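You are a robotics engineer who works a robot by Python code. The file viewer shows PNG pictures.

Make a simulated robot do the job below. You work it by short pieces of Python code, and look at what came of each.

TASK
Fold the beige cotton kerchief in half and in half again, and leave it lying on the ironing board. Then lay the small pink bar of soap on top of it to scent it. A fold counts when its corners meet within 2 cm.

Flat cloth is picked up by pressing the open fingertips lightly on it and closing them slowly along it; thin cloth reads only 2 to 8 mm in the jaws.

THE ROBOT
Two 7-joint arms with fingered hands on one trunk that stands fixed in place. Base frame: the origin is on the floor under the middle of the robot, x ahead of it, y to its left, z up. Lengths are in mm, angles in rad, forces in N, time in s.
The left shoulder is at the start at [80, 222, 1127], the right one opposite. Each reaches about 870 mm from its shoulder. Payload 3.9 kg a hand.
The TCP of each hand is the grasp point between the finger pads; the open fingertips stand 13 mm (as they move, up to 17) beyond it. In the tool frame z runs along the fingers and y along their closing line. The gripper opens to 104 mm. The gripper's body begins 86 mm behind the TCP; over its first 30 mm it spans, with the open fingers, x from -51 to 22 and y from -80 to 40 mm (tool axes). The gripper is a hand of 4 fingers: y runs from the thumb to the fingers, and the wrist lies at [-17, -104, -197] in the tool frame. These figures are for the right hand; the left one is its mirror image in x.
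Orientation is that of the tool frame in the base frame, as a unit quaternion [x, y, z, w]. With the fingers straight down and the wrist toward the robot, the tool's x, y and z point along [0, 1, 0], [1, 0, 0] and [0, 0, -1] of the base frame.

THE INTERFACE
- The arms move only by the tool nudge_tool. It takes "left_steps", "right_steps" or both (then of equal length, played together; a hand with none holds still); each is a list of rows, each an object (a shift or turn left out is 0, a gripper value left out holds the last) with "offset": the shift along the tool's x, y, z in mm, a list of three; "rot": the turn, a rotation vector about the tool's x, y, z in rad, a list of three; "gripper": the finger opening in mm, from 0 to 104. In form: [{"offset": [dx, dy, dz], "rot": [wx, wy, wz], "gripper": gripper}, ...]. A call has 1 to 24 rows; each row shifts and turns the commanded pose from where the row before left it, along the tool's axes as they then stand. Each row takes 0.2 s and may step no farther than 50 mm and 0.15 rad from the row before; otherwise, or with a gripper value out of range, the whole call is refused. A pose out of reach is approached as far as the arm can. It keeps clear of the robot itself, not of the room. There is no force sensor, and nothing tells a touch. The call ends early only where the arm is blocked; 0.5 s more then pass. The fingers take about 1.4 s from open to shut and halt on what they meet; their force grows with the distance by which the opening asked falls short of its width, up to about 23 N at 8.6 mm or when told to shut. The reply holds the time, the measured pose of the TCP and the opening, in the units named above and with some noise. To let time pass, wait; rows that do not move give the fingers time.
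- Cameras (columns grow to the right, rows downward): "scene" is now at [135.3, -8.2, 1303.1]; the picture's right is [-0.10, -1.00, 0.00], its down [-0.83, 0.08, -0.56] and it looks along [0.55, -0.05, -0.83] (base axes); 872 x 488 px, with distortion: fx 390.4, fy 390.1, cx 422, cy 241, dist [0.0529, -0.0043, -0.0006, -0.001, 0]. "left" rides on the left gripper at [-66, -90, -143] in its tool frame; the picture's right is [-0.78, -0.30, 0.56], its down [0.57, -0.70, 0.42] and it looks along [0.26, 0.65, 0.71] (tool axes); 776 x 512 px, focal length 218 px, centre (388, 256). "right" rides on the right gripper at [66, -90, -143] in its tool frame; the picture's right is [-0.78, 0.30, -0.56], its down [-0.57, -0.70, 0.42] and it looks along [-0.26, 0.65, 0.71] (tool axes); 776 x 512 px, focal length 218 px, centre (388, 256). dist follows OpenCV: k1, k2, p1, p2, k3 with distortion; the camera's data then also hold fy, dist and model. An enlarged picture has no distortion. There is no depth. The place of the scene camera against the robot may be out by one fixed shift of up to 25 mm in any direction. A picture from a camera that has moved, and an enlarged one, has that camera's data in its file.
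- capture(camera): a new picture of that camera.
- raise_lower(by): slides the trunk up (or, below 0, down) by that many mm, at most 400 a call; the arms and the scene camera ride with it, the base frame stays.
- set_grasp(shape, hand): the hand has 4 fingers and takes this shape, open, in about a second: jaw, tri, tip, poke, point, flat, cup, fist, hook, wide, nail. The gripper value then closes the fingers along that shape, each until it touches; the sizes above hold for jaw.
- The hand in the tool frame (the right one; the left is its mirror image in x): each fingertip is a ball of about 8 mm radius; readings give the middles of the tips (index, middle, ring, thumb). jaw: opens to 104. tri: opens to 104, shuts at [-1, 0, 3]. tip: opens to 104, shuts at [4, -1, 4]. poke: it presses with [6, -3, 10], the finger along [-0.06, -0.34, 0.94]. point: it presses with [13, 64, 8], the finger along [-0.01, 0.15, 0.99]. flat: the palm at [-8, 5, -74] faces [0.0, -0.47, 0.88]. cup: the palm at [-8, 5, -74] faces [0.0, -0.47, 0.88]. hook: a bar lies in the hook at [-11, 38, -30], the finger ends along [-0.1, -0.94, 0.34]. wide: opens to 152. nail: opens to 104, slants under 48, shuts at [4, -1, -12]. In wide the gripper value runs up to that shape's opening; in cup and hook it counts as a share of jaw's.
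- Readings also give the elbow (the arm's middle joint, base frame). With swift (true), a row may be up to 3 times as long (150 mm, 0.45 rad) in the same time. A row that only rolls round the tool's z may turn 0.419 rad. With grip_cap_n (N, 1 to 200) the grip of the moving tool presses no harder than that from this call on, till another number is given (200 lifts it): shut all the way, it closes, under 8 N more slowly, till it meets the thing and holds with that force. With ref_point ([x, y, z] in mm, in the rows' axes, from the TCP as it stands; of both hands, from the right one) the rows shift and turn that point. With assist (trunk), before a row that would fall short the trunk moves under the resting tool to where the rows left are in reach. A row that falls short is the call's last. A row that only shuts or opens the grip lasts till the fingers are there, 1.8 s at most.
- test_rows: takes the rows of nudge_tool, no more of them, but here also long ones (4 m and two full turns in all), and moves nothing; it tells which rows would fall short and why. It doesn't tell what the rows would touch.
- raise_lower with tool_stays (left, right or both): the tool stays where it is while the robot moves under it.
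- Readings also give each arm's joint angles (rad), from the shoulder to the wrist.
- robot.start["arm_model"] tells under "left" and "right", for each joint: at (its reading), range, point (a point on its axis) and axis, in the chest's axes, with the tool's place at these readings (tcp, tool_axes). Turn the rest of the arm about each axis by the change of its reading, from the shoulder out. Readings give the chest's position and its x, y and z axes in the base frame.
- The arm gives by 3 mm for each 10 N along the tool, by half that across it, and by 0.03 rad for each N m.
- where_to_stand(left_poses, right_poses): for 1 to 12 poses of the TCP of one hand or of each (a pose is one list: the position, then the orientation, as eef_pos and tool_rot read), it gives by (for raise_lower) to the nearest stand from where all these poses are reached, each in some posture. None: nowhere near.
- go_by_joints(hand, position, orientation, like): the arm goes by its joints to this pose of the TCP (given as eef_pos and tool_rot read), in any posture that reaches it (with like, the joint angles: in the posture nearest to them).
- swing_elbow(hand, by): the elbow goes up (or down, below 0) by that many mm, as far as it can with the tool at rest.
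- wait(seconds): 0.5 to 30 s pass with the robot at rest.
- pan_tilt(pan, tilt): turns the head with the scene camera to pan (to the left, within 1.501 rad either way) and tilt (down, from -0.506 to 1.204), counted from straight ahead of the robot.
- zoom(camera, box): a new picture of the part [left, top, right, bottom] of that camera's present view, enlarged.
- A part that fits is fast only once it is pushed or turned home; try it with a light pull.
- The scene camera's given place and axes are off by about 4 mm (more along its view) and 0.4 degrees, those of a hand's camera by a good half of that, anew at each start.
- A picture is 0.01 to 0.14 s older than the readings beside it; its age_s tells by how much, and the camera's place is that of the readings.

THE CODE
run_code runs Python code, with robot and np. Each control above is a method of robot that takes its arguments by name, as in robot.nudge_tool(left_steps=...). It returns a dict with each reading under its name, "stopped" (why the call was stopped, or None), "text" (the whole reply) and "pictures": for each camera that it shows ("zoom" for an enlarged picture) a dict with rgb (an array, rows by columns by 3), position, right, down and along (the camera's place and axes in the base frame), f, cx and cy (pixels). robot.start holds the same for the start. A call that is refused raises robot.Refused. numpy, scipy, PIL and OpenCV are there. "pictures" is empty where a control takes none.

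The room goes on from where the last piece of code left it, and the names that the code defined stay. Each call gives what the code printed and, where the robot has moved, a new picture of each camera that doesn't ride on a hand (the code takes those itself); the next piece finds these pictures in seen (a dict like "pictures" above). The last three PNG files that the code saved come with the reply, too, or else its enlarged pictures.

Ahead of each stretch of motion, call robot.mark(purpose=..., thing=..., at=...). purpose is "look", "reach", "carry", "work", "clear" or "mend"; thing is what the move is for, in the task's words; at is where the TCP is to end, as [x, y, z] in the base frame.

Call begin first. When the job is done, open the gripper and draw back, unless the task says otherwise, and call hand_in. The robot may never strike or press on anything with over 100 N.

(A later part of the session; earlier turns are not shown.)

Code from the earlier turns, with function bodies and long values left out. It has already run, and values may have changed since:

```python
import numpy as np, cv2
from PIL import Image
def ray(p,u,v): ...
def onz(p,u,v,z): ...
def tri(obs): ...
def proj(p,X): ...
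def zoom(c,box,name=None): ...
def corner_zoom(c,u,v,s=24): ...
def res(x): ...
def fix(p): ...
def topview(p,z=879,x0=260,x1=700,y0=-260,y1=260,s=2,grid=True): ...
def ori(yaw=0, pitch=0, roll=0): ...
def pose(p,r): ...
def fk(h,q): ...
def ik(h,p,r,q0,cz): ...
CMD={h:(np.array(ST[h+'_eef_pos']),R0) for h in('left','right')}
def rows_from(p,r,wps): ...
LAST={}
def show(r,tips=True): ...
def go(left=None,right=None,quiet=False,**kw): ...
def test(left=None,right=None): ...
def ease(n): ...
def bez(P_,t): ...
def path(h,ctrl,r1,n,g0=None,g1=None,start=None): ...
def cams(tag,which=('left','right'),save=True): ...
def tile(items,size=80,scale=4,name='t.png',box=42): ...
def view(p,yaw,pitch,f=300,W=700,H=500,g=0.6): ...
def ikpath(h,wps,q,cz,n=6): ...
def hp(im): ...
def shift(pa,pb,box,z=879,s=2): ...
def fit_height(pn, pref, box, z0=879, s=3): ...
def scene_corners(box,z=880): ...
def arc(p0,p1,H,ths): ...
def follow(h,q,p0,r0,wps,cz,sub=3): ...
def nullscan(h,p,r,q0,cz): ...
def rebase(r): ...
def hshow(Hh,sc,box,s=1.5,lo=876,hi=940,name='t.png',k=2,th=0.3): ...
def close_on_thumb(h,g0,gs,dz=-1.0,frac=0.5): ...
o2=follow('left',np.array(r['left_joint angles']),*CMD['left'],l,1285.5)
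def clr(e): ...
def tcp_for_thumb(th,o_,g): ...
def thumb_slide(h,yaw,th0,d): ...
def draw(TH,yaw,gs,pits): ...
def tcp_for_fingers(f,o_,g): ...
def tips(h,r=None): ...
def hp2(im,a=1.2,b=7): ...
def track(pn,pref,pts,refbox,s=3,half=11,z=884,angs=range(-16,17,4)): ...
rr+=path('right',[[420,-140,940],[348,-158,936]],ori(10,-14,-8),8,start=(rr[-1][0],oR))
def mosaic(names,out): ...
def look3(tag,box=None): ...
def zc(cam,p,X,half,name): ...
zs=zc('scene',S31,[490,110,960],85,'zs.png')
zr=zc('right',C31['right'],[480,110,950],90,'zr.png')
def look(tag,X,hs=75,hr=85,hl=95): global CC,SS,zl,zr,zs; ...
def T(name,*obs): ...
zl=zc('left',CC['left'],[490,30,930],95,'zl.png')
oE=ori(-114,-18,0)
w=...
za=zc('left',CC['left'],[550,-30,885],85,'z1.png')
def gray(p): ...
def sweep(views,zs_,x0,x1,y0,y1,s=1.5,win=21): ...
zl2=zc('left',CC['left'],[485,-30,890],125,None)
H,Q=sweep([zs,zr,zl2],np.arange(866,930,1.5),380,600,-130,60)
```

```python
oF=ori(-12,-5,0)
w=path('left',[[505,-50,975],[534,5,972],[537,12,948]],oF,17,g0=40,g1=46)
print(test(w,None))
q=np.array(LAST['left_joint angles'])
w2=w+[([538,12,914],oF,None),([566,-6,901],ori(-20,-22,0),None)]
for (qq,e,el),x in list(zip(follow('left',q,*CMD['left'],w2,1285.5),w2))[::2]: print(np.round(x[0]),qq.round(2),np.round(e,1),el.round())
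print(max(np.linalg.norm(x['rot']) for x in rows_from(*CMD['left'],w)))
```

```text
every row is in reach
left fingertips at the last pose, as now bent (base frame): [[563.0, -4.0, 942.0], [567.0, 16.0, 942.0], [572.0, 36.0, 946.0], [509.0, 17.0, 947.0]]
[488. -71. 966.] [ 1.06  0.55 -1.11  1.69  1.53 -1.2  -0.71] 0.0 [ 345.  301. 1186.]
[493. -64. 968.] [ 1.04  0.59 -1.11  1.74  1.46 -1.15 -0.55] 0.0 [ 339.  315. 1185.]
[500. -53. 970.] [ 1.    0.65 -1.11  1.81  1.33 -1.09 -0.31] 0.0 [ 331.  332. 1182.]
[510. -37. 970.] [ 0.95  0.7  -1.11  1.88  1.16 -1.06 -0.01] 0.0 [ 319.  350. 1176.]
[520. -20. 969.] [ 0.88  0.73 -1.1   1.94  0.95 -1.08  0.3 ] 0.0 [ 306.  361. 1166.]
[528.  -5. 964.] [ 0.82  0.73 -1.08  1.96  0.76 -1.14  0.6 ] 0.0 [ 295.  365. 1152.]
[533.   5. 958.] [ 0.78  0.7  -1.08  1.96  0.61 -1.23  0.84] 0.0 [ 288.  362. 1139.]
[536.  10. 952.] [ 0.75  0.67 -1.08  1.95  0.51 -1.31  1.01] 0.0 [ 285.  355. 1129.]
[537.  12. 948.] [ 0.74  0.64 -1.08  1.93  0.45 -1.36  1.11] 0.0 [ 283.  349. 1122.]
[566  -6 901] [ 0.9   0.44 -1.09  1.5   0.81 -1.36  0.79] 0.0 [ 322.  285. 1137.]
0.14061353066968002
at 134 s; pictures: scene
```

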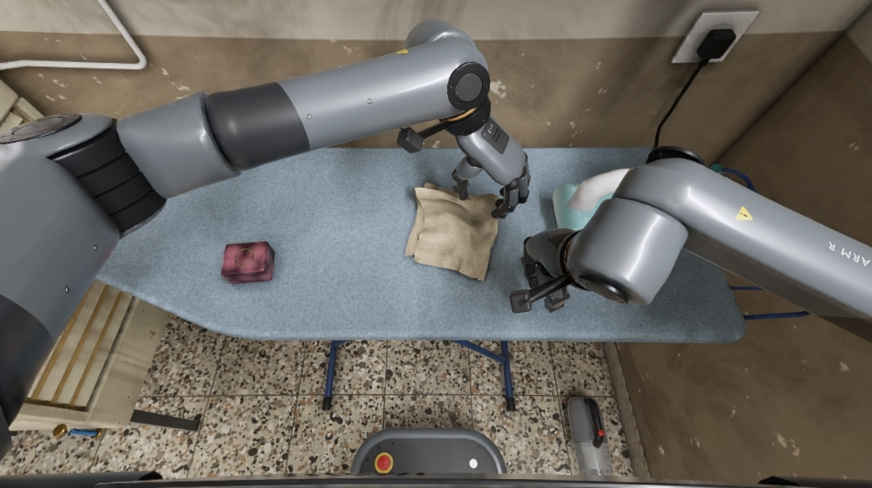

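```python
robot.mark(purpose='reach',thing='beige cotton kerchief',at=[537,12,948])
r=go(w,None)
look('41',[530,0,905],hs=55,hr=60,hl=80)
```

```text
t 138.1 stopped None
left [537.3   9.5 949.2] err [ 0.3 -2.5  1.2] rot err [ 0.002 -0.002 -0.002] gap 44.6
   tips [[-10.3, 30.0, 4.6], [10.7, 30.9, 3.5], [32.6, 29.0, -0.8], [-0.3, -30.5, 3.3]] z [942.  943.1 947.6 948.5]
right [ 347.7 -157.9  935.3] err [-0.3  0.1 -0.7] rot err [-0.001  0.    -0.003] gap 26.0
   tips [[8.9, 20.2, 4.0], [-11.3, 20.3, 4.0], [-30.6, 19.4, -0.3], [0.6, -21.2, 2.3]] z [925.4 928.1 935.1 938.1]
at 138 s; pictures: scene, zs.png, zr.png, zl.png
```

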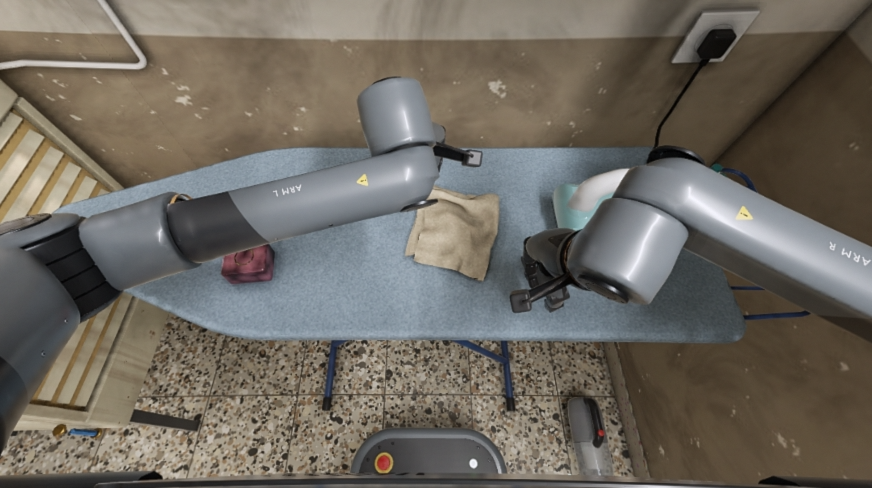

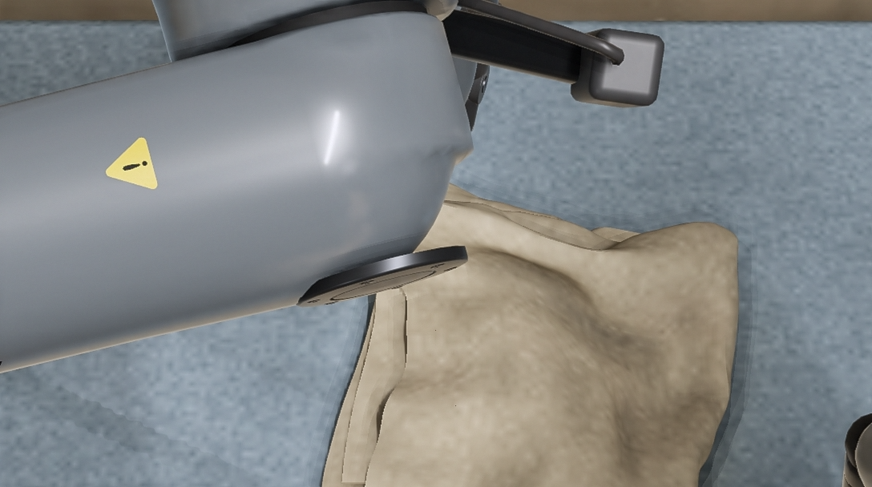

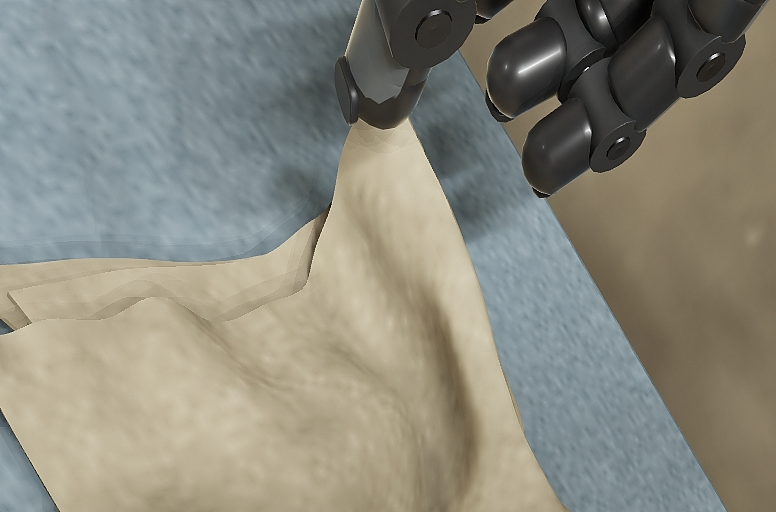

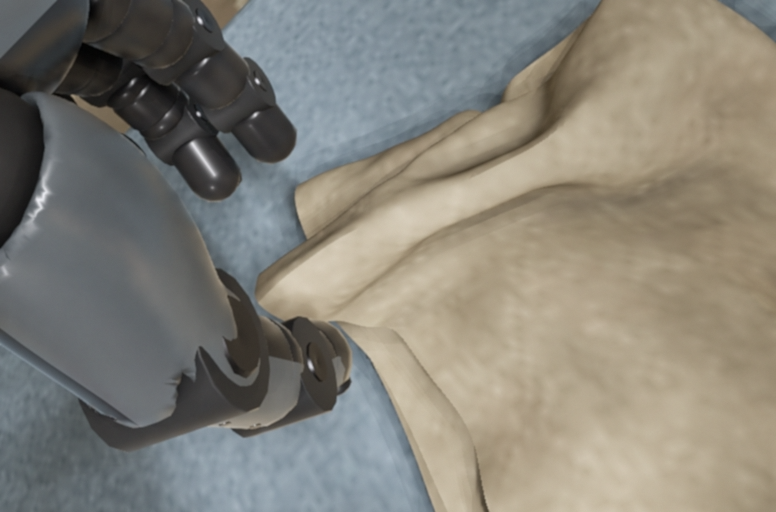

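```python
pin=np.array(LAST['left_eef_pos'])
zb=zc('left',CC['left'],[555,5,905],42,'z1.png')
T('FL',(zl,257,290),(za,508,505))
T('FR',(zl,297,190),(za,408,463))
for z in (890,900,910,920,930): print(z,onz(zl,257,290,z).round(1),onz(za,508,505,z).round(1))
print(CC['left']['position'],za['position'])
print('FR',onz(zl,297,190,885).round(1),onz(za,408,463,885).round(1), onz(zl,305,238,885).round(1))
```

```text
FL [538.7  28.1 937.2] [3. 3.] rel [  1.  19. -12.] d 22.2
FR [568.9   8.8 909.9] [2.5 2.5] rel [ 32.  -1. -39.] d 50.4
890 [561.3  47.  890. ] [566.4  30.  890. ]
900 [555.8  42.9 900. ] [561.2  29.5 900. ]
910 [550.3  38.9 910. ] [556.1  29.1 910. ]
920 [544.8  34.8 920. ] [551.   28.7 920. ]
930 [539.3  30.8 930. ] [545.8  28.2 930. ]
[ 446.1  -37.8 1099.3] [ 449.9   20.2 1116.9]
FR [581.8  14.9 885. ] [586.4   7.  885. ] [565.3  23.2 885. ]
at 138 s; pictures: z1.png
```

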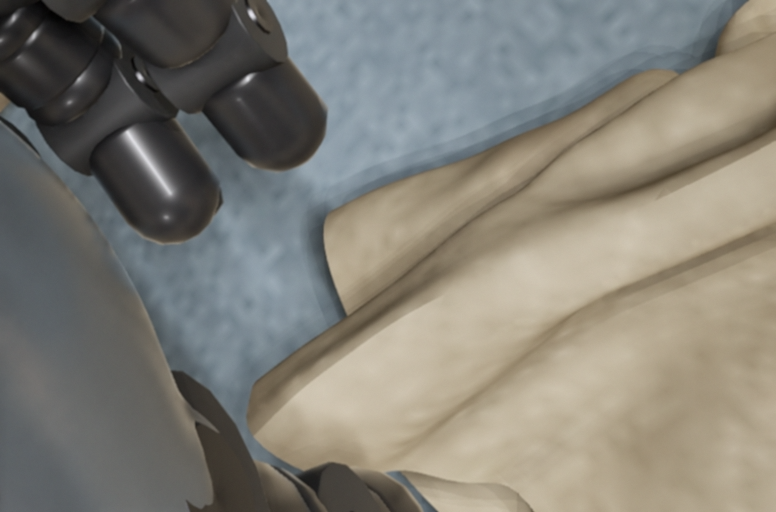

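```python
w=[([538,14,935],oF,46),([538,15,921],oF,42),([538,15,914],oF,36),([538,15,913],oF,24),([538,15,913],oF,0)]
robot.mark(purpose='reach',thing='beige cotton kerchief',at=[538,15,913])
r=go(w,None,grip_cap_n=8)
look('42',[530,0,905],hs=55,hr=60,hl=80)
```

```text
t 139.9 stopped None
left [538.5  15.5 913.3] err [0.5 0.5 0.3] rot err [ 0.    -0.003 -0.005] gap 17.5
   tips [[-7.8, 15.3, 4.0], [10.6, 16.1, 4.1], [31.1, 14.7, 1.4], [0.1, -16.7, 2.4]] z [908.  907.9 910.7 912.3]
right [ 347.6 -157.9  935.3] err [-0.4  0.1 -0.7] rot err [-0.001  0.    -0.003] gap 26.0
   tips [[8.9, 20.2, 4.0], [-11.3, 20.3, 4.0], [-30.6, 19.4, -0.3], [0.6, -21.2, 2.3]] z [925.4 928.1 935.1 938.1]
at 141 s; pictures: scene, zs.png, zr.png, zl.png
```

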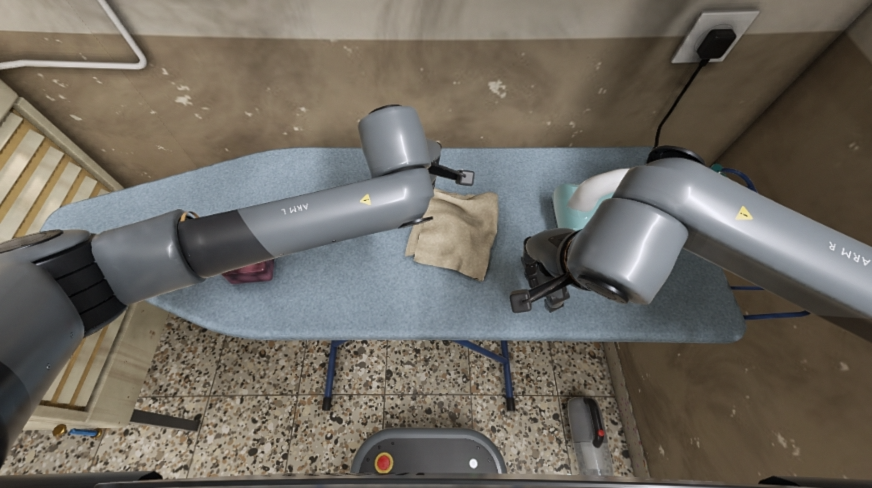

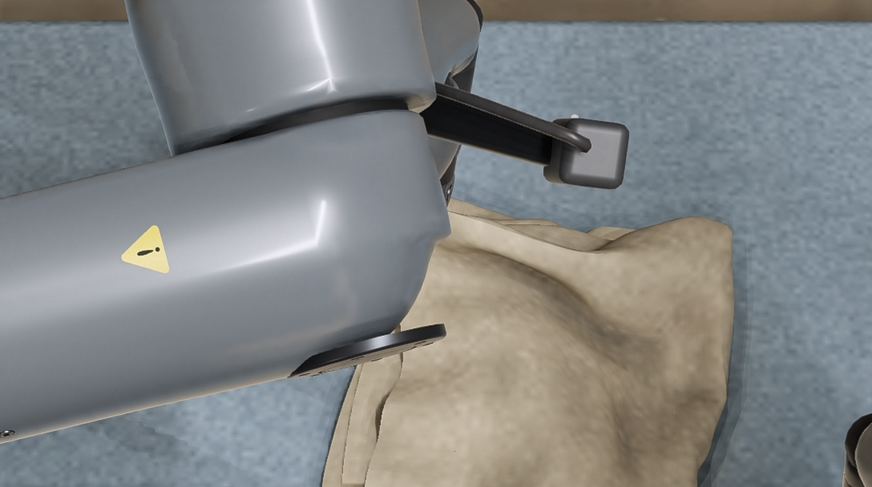

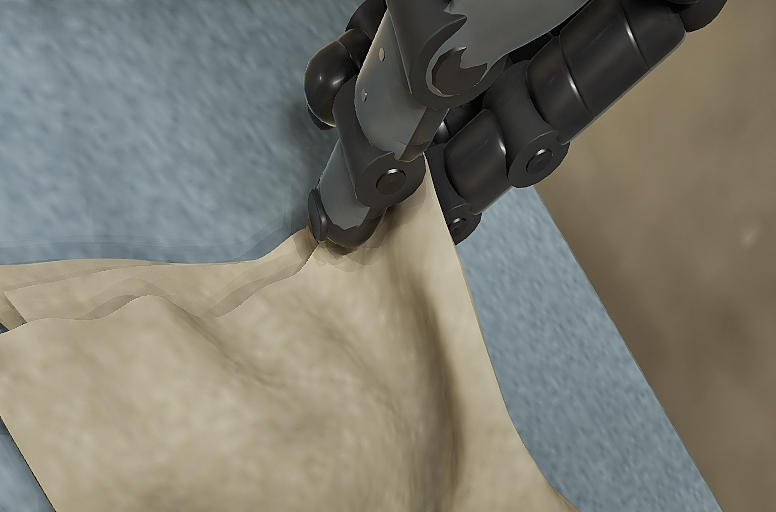

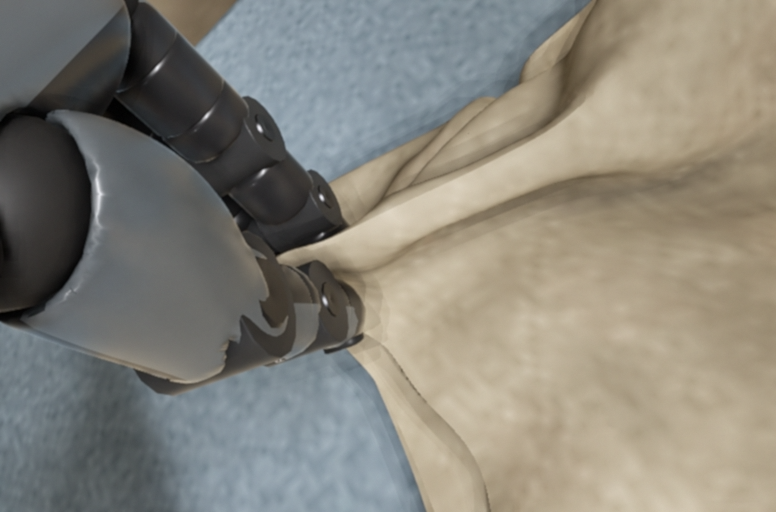

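```python
rr=robot.capture(camera='left');print(rr['left_finger_gap'],rr['left_fingertips'],rr['left_eef_pos'])
o2=ori(-20,-22,0)
w=[([543,12,913],ori(-13,-8,0),None),([552,6,911],ori(-16,-13,0),None),([560,0,907],ori(-18,-18,0),None),([565,-3,903],o2,None),([566,-4,902],o2,None)]
print(test(w,None))
```

```text
Traceback (most recent call last):
  File "code105", line 1, in <module>
    rr=robot.capture(camera='left');print(rr['left_finger_gap'],rr['left_fingertips'],rr['left_eef_pos'])
                                          ~~^^^^^^^^^^^^^^^^^^^
KeyError: 'left_finger_gap'
at 141 s; pictures: none, as the robot has not moved
```

```python
o2=ori(-20,-22,0)
w=[([540,14,913],ori(-12,-6,0),None),([544,11,913],ori(-13,-9,0),None),([552,6,911],ori(-16,-14,0),None),([560,0,907],ori(-18,-19,0),None),([565,-3,903],o2,None),([566,-4,902],o2,None)]
robot.mark(purpose='work',thing='beige cotton kerchief',at=[566,-4,902])
r=go(w,None)
look('43',[510,-20,895],hs=65,hr=95,hl=110)
```

```text
t 142.5 stopped None
left [566.4  -5.8 901.2] err [ 0.4 -1.8 -0.8] rot err [-0.001 -0.004 -0.001] gap 0.0
   tips [[-6.1, 3.5, 4.3], [11.5, 2.3, 5.2], [28.6, 0.3, -0.1], [0.5, -9.7, 3.7]] z [895.9 895.5 901.2 901.4]
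right [ 347.5 -157.8  935.3] err [-0.5  0.2 -0.7] rot err [-0.001  0.    -0.003] gap 26.0
   tips [[8.9, 20.2, 4.0], [-11.3, 20.3, 4.0], [-30.6, 19.4, -0.3], [0.6, -21.2, 2.3]] z [925.4 928.1 935.1 938.1]
at 143 s; pictures: scene, zs.png, zr.png, zl.png
```

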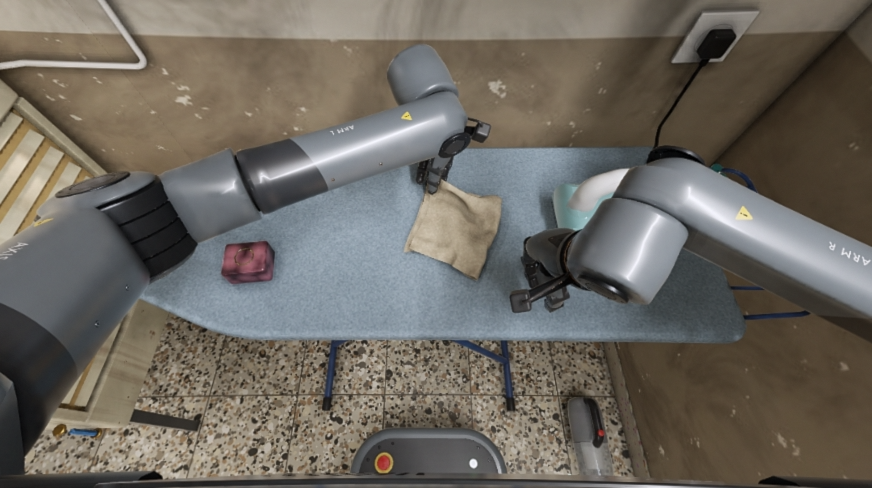

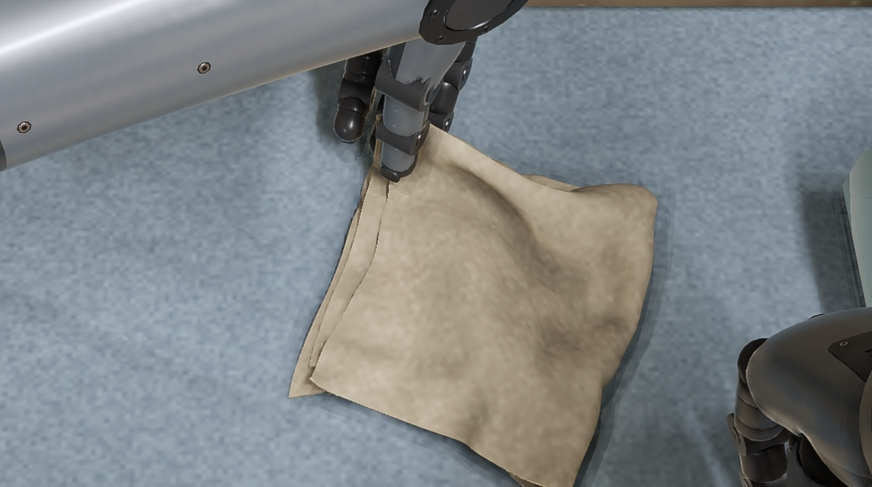

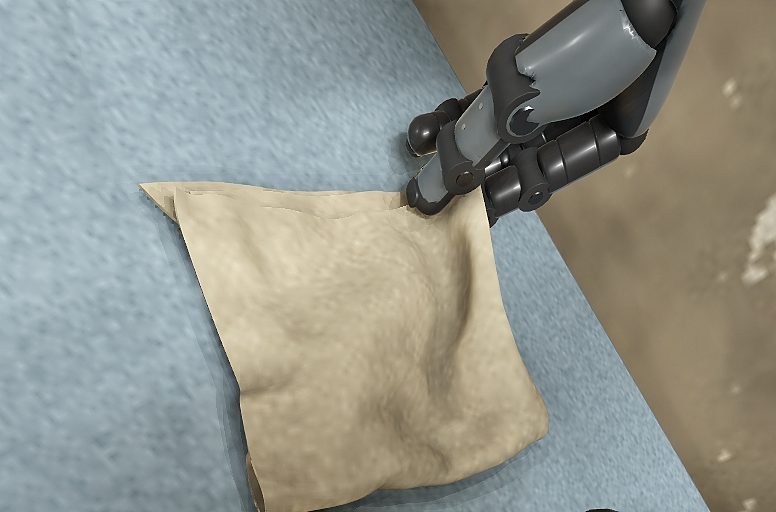

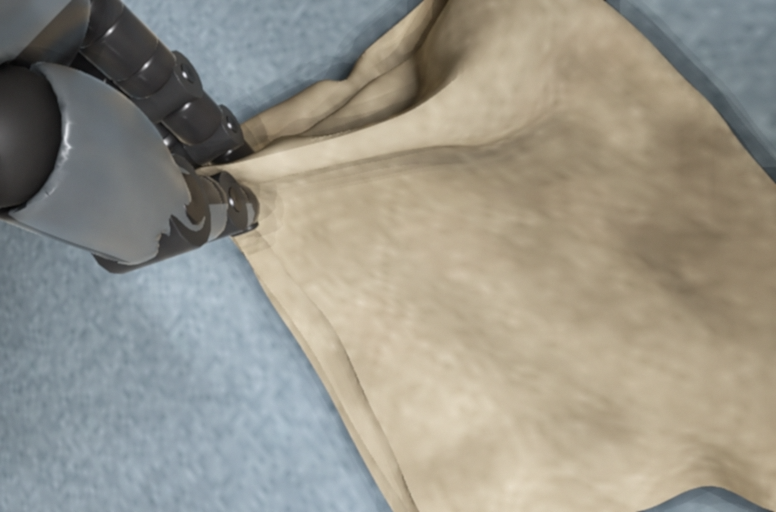

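```python
pin=np.array(LAST['left_eef_pos'])
za=zc('scene',SS,[445,35,885],18,'z1.png');zb=zc('right',CC['right'],[442,32,885],22,'z2.png')
print('notch',onz(zl,350,72,886).round(1),'edge',onz(zl,245,122,886).round(1),onz(zl,300,93,886).round(1))
print('BR',onz(zs,289,397,881).round(1),'TL',onz(zs,309,379,887).round(1))
print(tips('left').round(1))
Image.fromarray(topview(zs,882,360,620,-160,100,3)).save('top.png')
```

```text
notch [556.4 -60.7 886. ] edge [577.8 -22.5 886. ] [566.8 -44.1 886. ]
BR [438.3  48.1 881. ] TL [444.1  39.2 887. ]
[[565.9 -12.1 895.9]
 [570.5   4.9 895.5]
 [576.5  21.  901.2]
 [556.8  -1.8 901.4]]
at 143 s; pictures: z1.png, z2.png, top.png
```

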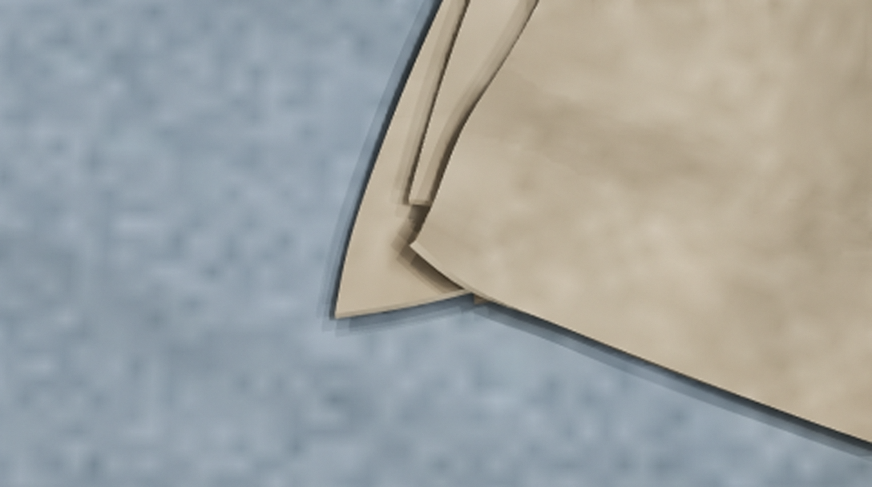

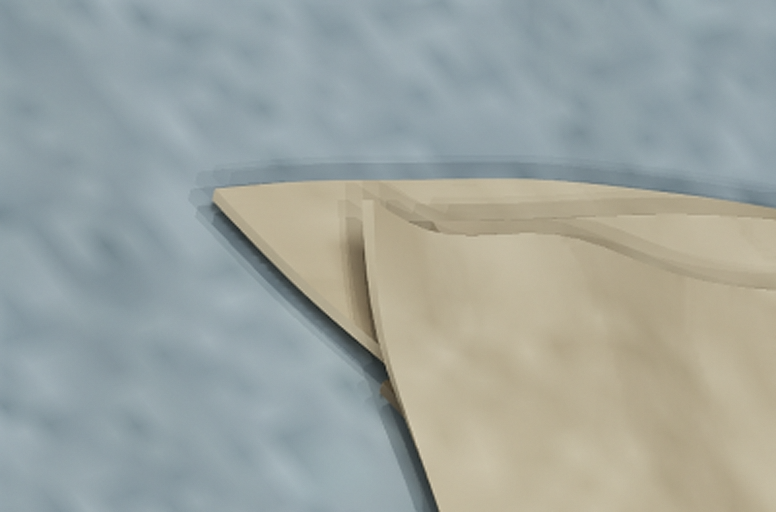

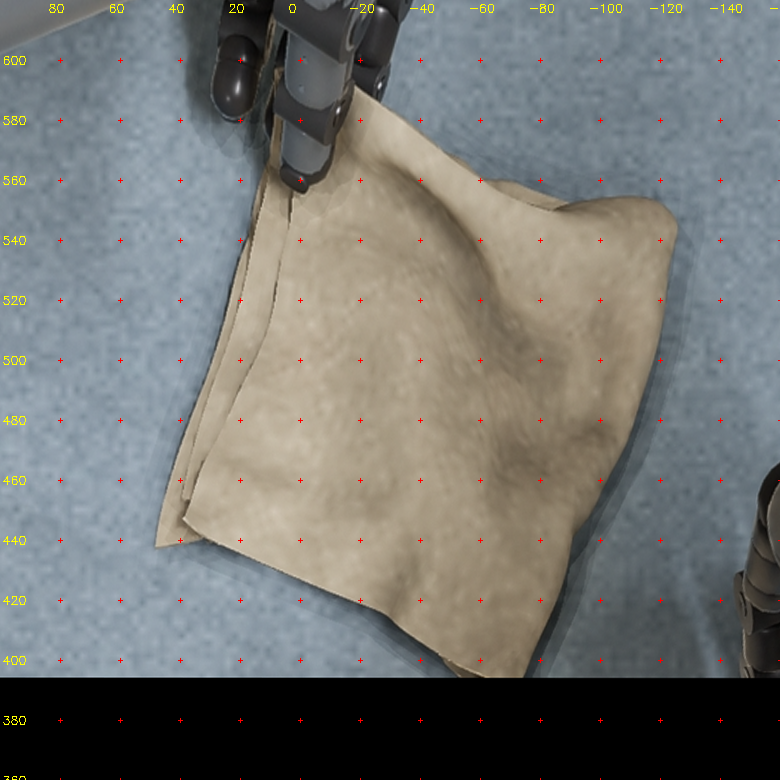

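```python
TH=np.array([557.5,-1,902.])
w=[]
for g,p,dz in ((10,-18,0),(20,-12,1),(30,-6,2),(38,0,3),(42,4,4)):
    o=ori(-20,p,0);w.append((tcp_for_thumb(TH+[0,0,dz],o,g),o,g))
for x in w: print(x[0].round(1), (x[0]+x[1].apply([0,7.5+x[2]/2,4])).round(1))
robot.mark(purpose='work',thing='beige cotton kerchief',at=[float(v) for v in w[-1][0].round()])
r=go(w,None,grip_cap_n=14)
look('44',[560,-10,895],hs=45,hr=55,hl=70)
```

```text
[570.4  -5.7 900.7] [580.4  -9.4 893. ]
[575.1  -7.4 902.1] [590.4 -13.  894.5]
[579.8  -9.1 904.5] [600.4 -16.6 898.2]
[583.3 -10.4 908. ] [608.2 -19.5 904. ]
[585.  -11.  911.1] [611.9 -20.8 909. ]
t 144.2 stopped None
left [585.4 -12.  911.3] err [ 0.4 -1.   0.2] rot err [ 0.    -0.002 -0.001] gap 37.3
   tips [[-9.2, 28.1, 3.6], [10.8, 27.8, 3.8], [31.5, 27.4, 0.0], [-0.6, -28.6, 3.2]] z [909.7 909.5 913.3 906.1]
right [ 347.5 -157.8  935.3] err [-0.5  0.2 -0.7] rot err [-0.001  0.    -0.003] gap 26.0
   tips [[8.9, 20.2, 4.0], [-11.3, 20.3, 4.0], [-30.6, 19.4, -0.3], [0.6, -21.2, 2.3]] z [925.4 928.1 935.1 938.1]
at 144 s; pictures: scene, zs.png, zr.png, zl.png
```

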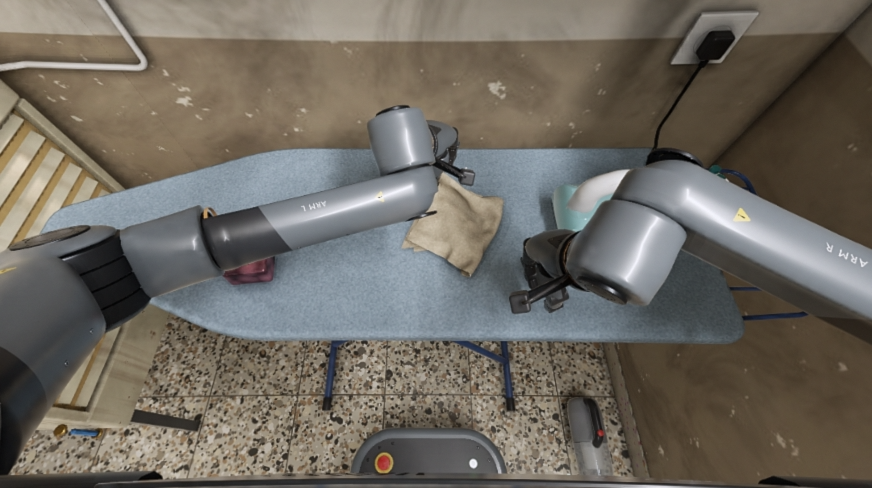

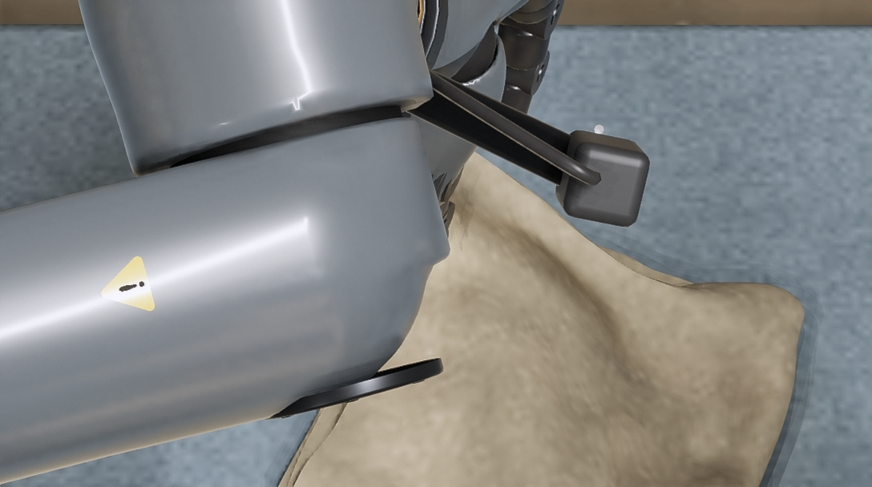

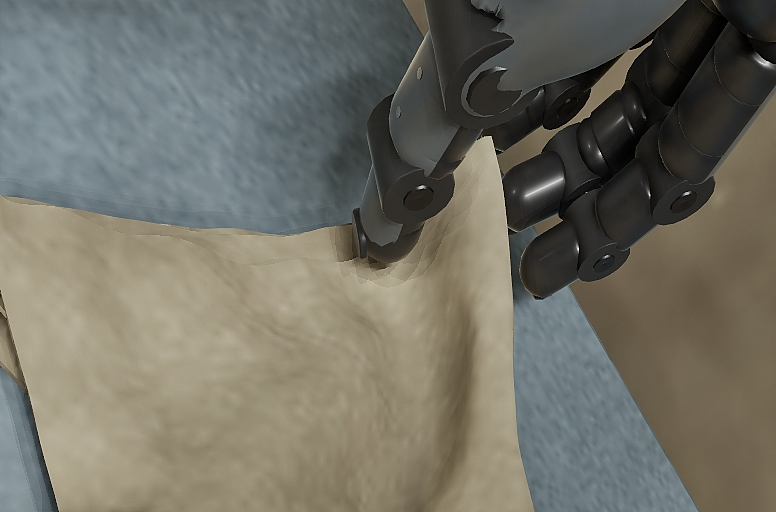

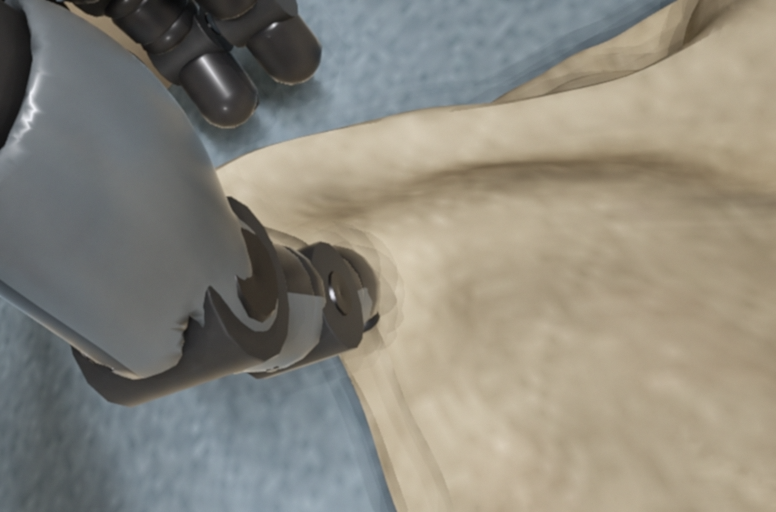

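```python
pin=np.array(LAST['left_eef_pos'])
za=zc('scene',SS,[460,25,885],26,'z1.png');zb=zc('right',CC['right'],[455,25,885],32,'z2.png')
zs=zc('scene',SS,[490,-40,885],62,None)
Image.fromarray(topview(zs,882,360,620,-160,100,3)).save('top.png')
```

```text
at 144 s; pictures: z1.png, z2.png, top.png
```

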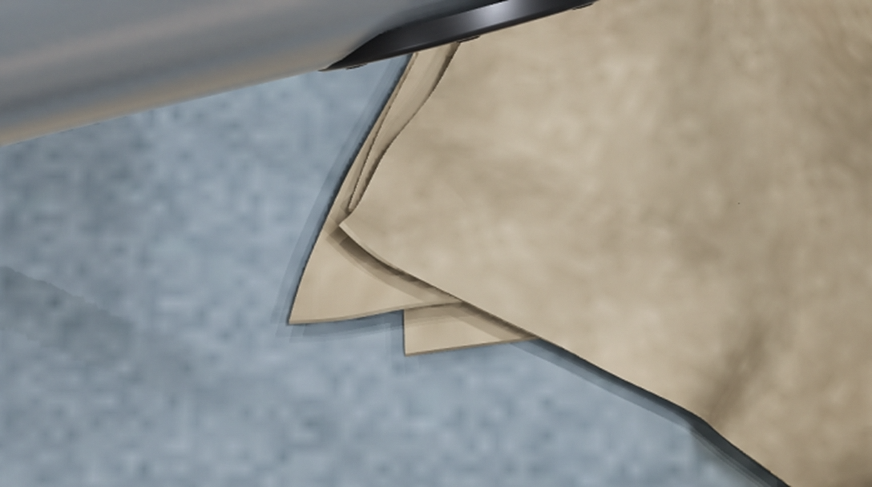

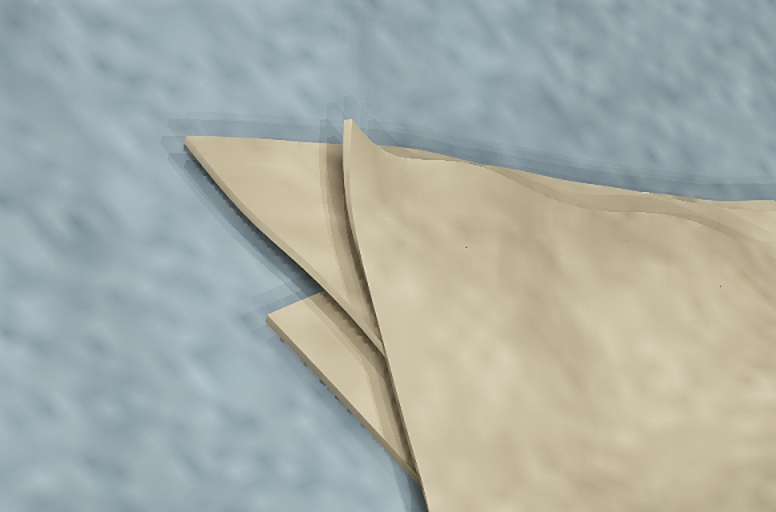

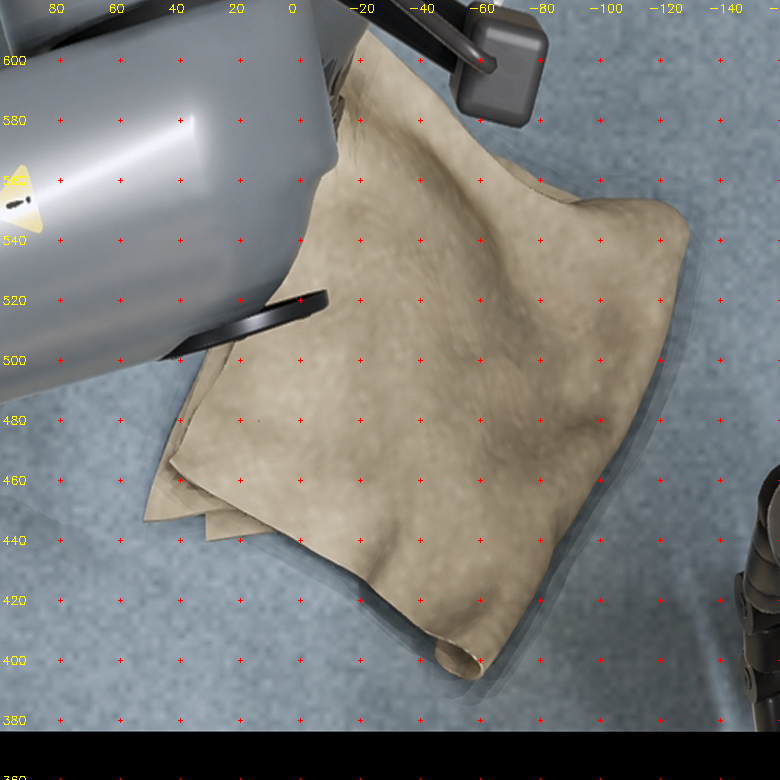

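```python
T('BR',(za,288,323),(zb,186,138))
T('TR',(za,405,355),(zb,267,317))
T('TL',(za,340,223),(zb,347,120))
print('BL',onz(za,347,213,883).round(1),'BR',onz(za,288,323,881).round(1),'TR',onz(za,405,355,880).round(1))
zc1=zc('left',CC['left'],[585,-15,905],50,'z1.png');zc2=zc('right',CC['right'],[585,-15,905],30,'z2.png')
T('FL',(zr,490,137),(zl,215,170))
print(tips('left').round(1))
```

```text
BR [450.9  53.1 872. ] [0.4 0.4] rel [-134.   65.  -39.] d 154.5
TR [445.3  31.8 870.1] [0.4 0.4] rel [-140.   44.  -41.] d 152.5
TL [466.1  43.6 882.1] [0.5 0.5] rel [-119.   56.  -29.] d 134.8
BL [468.2  42.2 883. ] BR [446.4  52.4 881. ] TR [440.4  31.4 880. ]
FL [599.    1.5 914.2] [1.9 1.9] rel [14. 14.  3.] d 19.4
[[608.8 -30.3 909.7]
 [615.4 -11.4 909.5]
 [621.9   8.2 913.3]
 [558.6  -2.9 906.1]]
at 144 s; pictures: z1.png, z2.png
```

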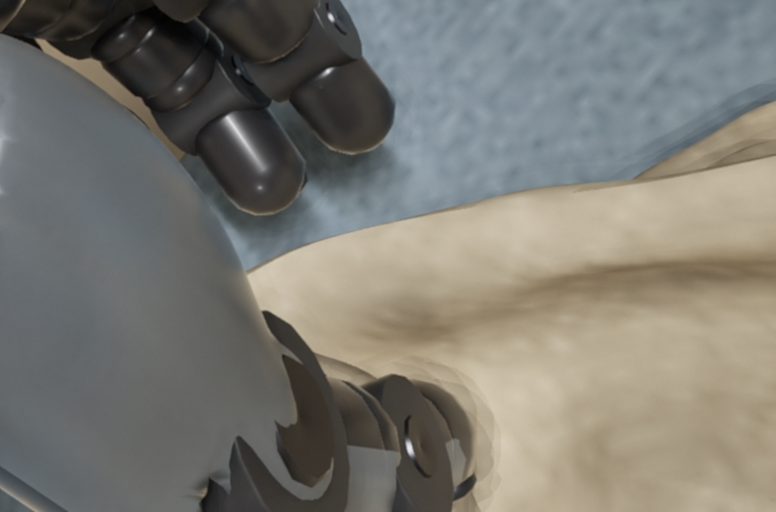

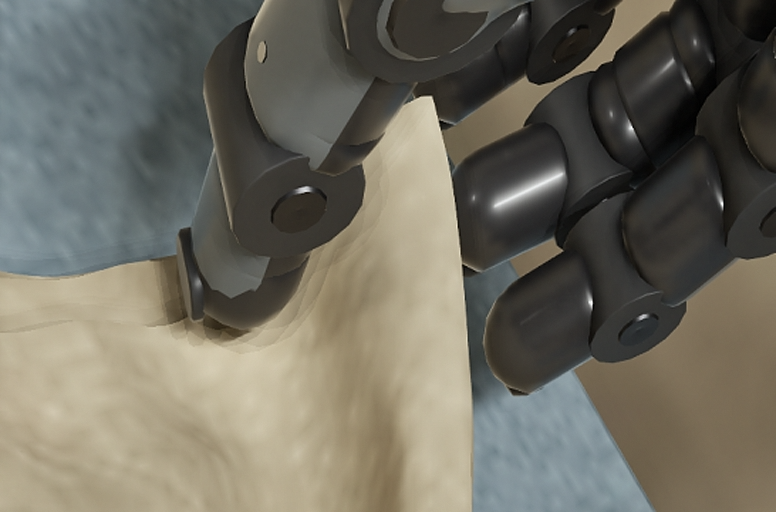

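```python
def tipI(g): return np.array([-8.5,7.5+g/2,4.0])
def tipT(g): return np.array([0,-(8.5+g/2),3.0])
def pose_ti(TH,yaw,roll,g,dz=0.0):
    # thumb tip at TH, index tip dz higher
    from scipy.optimize import brentq
    f=lambda p:(ori(yaw,p,roll).apply(tipI(g)-tipT(g)))[2]-dz
    p=brentq(f,-40,40);o=ori(yaw,p,roll)
    return np.array(TH,float)-o.apply(tipT(g)),o,p
TH=np.array([449.5,49,887.4])
pA,oA,pp=pose_ti(TH,-90,22,20,0.3)
print(pA.round(1),round(pp,1),'index',(pA+oA.apply(tipI(20))).round(1),'middle',(pA+oA.apply([11,17.5,3.8])).round(1))
w=path('left',[[583,-10,955],[520,20,965],pA+[0,0,45],pA+[0,0,14]],oA,16,g0=42,g1=20)
gs=[42,42,42,42,38,34,30,26,23,20,20,20,20,20,20,20]
w=[(p,o,g) for (p,o,_),g in zip(w,gs)]
print(test(w,None))
q=np.array(LAST['left_joint angles'])
for (qq,e,el),x in list(zip(follow('left',q,*CMD['left'],w,1285.5),w)): print(np.round(x[0]),qq.round(2),np.round(e,1),el.round(),'index',(x[0]+x[1].apply(tipI(x[2]))).round(),'thumb',(x[0]+x[1].apply(tipT(x[2]))).round())
print(max(np.linalg.norm(x['rot']) for x in rows_from(*CMD['left'],w)))
```

```text
[448.4  31.  892.4] 7.0 index [442.   12.8 887.7] middle [460.   13.7 895.1]
every row is in reach
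left fingertips at the last pose, as now bent (base frame): [[442.0, 1.0, 903.0], [461.0, 1.0, 910.0], [479.0, 2.0, 922.0], [450.0, 58.0, 900.0]]
[584. -11. 916.] [ 0.74  0.6  -1.15  1.74  0.32 -1.03  1.  ] 0.0 [ 285.  338. 1116.] index [608. -29. 914.] thumb [557.   0. 911.]
[583. -10. 922.] [ 0.75  0.62 -1.16  1.77  0.33 -1.01  0.97] 0.0 [ 286.  344. 1121.] index [605. -30. 920.] thumb [556.   2. 917.]
[579.  -8. 929.] [ 0.76  0.66 -1.16  1.8   0.35 -0.99  0.92] 0.0 [ 285.  352. 1127.] index [600. -29. 928.] thumb [554.   6. 923.]
[573.  -6. 936.] [ 0.76  0.7  -1.17  1.85  0.37 -0.96  0.86] 0.0 [ 283.  362. 1133.] index [592. -28. 935.] thumb [548.  10. 930.]
[563.  -2. 942.] [ 0.76  0.76 -1.18  1.91  0.38 -0.91  0.8 ] 0.0 [ 279.  375. 1141.] index [579. -24. 941.] thumb [542.  15. 936.]
[550.   3. 947.] [ 0.76  0.81 -1.2   1.97  0.39 -0.87  0.73] 0.0 [ 274.  389. 1149.] index [563. -20. 945.] thumb [532.  20. 940.]
[534.   9. 949.] [ 0.75  0.88 -1.22  2.03  0.4  -0.81  0.66] 0.0 [ 267.  404. 1157.] index [544. -14. 947.] thumb [520.  26. 943.]
[517.  14. 949.] [ 0.74  0.94 -1.24  2.09  0.4  -0.75  0.59] 0.0 [ 258.  417. 1166.] index [523.  -8. 946.] thumb [506.  31. 942.]
[500.  19. 946.] [ 0.73  1.   -1.27  2.14  0.4  -0.68  0.51] 0.0 [ 250.  429. 1174.] index [503.  -2. 943.] thumb [491.  36. 940.]
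[484.  23. 941.] [ 0.73  1.05 -1.31  2.17  0.4  -0.62  0.43] 0.0 [ 244.  438. 1182.] index [485.   4. 938.] thumb [478.  40. 935.]
[471.  26. 934.] [ 0.73  1.08 -1.35  2.19  0.4  -0.55  0.36] 0.0 [ 239.  445. 1189.] index [470.   7. 931.] thumb [466.  44. 929.]
[461.  29. 928.] [ 0.75  1.11 -1.39  2.2   0.4  -0.49  0.28] 0.0 [ 238.  449. 1196.] index [458.   9. 924.] thumb [458.  46. 922.]
[454.  30. 921.] [ 0.77  1.12 -1.44  2.2   0.42 -0.44  0.21] 0.0 [ 239.  451. 1201.] index [450.  11. 917.] thumb [452.  48. 915.]
[450.  31. 915.] [ 0.8   1.13 -1.48  2.19  0.43 -0.4   0.15] 0.0 [ 241.  451. 1206.] index [445.  12. 910.] thumb [450.  49. 910.]
[449.  31. 910.] [ 0.83  1.13 -1.52  2.18  0.45 -0.36  0.1 ] 0.0 [ 245.  450. 1210.] index [443.  12. 905.] thumb [449.  49. 905.]
[448.  31. 906.] [ 0.85  1.13 -1.54  2.17  0.47 -0.34  0.07] 0.0 [ 248.  448. 1214.] index [442.  13. 902.] thumb [450.  49. 901.]
0.1056202283553846
at 144 s; pictures: scene
```

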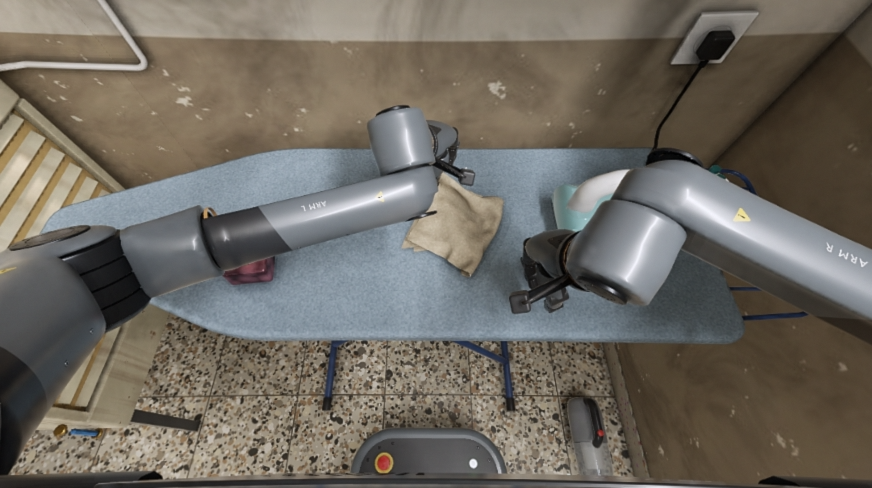

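```python
TH=np.array([450.3,49.5,887.4])
pA,oA,pp=pose_ti(TH,-90,22,20,0.3)
w=path('left',[[587,-11,965],[520,20,965],pA+[0,0,40],pA+[0,0,13]],oA,14)
gs=[42,42,42,39,35,31,27,23,20,20,20,20,20,20]
w=[(p,o,g) for (p,o,_),g in zip(w,gs)]
robot.mark(purpose='mend',thing='corners of the beige cotton kerchief',at=[float(v) for v in (pA+[0,0,13]).round()])
r=go(w,None)
print(tips('left').round(1))
look('45',[450,32,888],hs=28,hr=32,hl=45)
```

```text
t 147.5 stopped None
left [449.5  30.1 904.6] err [ 0.3 -1.4 -0.8] rot err [-0.003 -0.001  0.002] gap 19.7
   tips [[-7.7, 17.9, 3.9], [11.1, 17.9, 4.1], [30.8, 18.1, 0.8], [-0.4, -19.0, 2.5]] z [900.4 907.2 917.6 899.8]
right [ 347.6 -157.8  935.3] err [-0.4  0.2 -0.7] rot err [-0.001  0.    -0.003] gap 26.0
   tips [[8.9, 20.2, 4.0], [-11.3, 20.3, 4.0], [-30.6, 19.4, -0.3], [0.6, -21.2, 2.3]] z [925.4 928.1 935.1 938.1]
[[443.9  11.5 900.4]
 [461.4  12.4 907.2]
 [478.4  13.6 917.6]
 [450.   48.6 899.8]]
at 147 s; pictures: scene, zs.png, zr.png, zl.png
```

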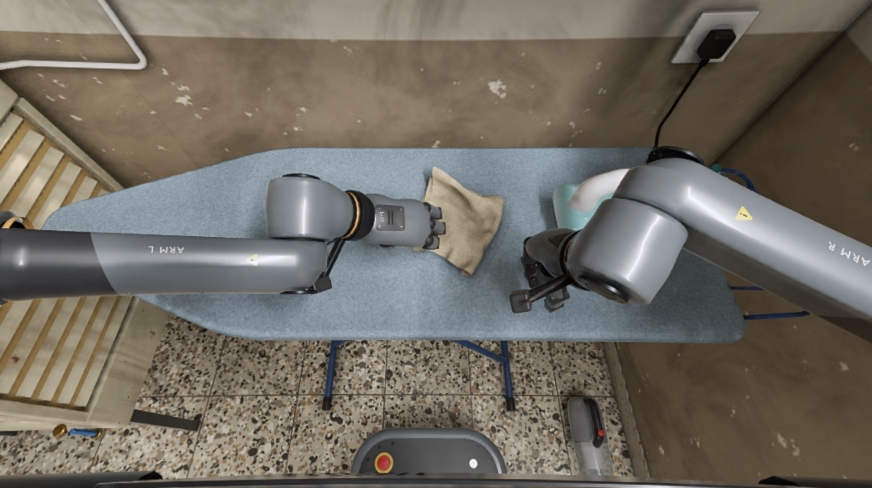

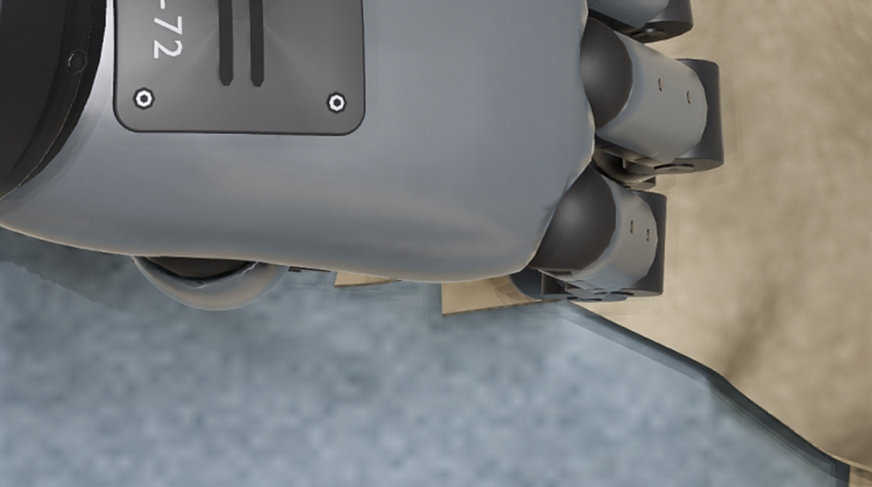

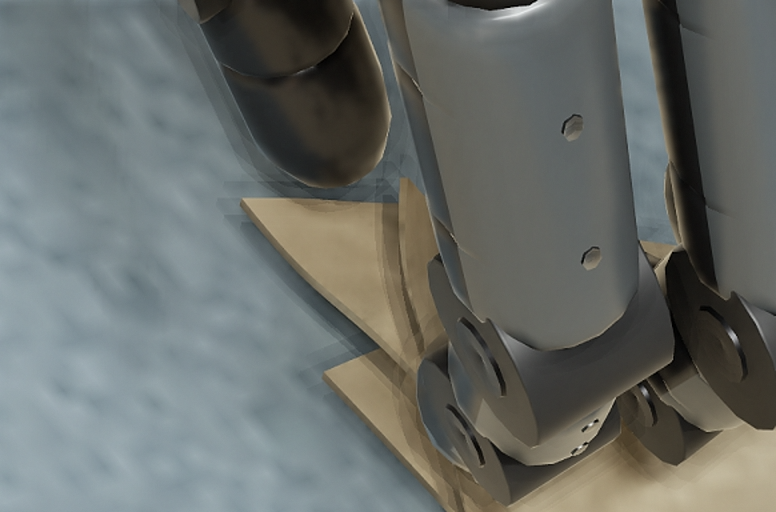

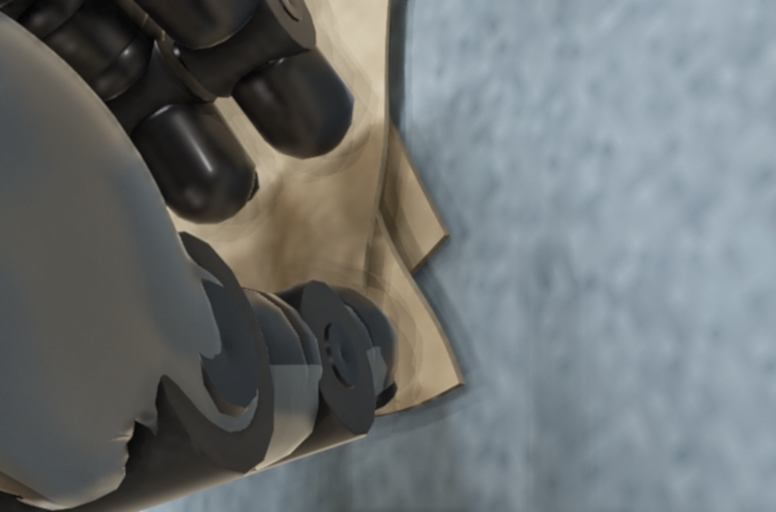

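```python
tp=tips('left')
print('left cam',proj(zl,tp).round(0),'right cam',proj(zr,tp).round(0),'scene',proj(zs,tp).round(0))
def shifted(p,X,uv):
    o,d=ray(p,*uv);c=o+d*((X-o)@d);q=dict(p);q['position']=np.array(p['position'])+(X-c);print('shift',(X-c).round(1));return q
ql=shifted(zl,tp[0],(305,111));qr=shifted(zr,tp[3],(327,122))
for nm,a,b in (('BR',(464,384),(241,201)),('TR',(449,235),(323,373))):
    print(nm,onz(ql,*a,880.5).round(1),onz(qr,*b,880.5).round(1),tri([(ql,*a),(qr,*b)])[0].round(1))
print('TR/Ttop crossing',onz(ql,390,120,880.5).round(1),'BR/Ttop crossing',onz(ql,378,207,881.5).round(1))
for p,n in((ql,'z1.png'),(qr,'z2.png')):
    im=p['rgb'].copy()
    for X in (tp[0],tp[3]):
        u=proj(p,[X[0],X[1],880.5])[0];cv2.circle(im,(int(u[0]),int(u[1])),5,(255,0,0),-1)
    Image.fromarray(im).save(n)
```

```text
left cam [[316. 110.]
 [224. 175.]
 [117. 233.]
 [354. 347.]] right cam [[496. 354.]
 [613. 268.]
 [734. 159.]
 [314.  43.]] scene [[546. 247.]
 [541. 148.]
 [535.  42.]
 [349. 220.]]
shift [-1.   0.2 -1.4]
shift [1.4 5.1 4.7]
BR [448.9  52.3 880.5] [447.9  55.4 880.5] [446.3  54.  882.9]
TR [442.3  31.7 880.5] [441.6  34.1 880.5] [440.5  33.3 882.2]
TR/Ttop crossing [446.4   5.9 880.5] BR/Ttop crossing [454.1  18.2 881.5]
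at 147 s; pictures: z1.png, z2.png
```

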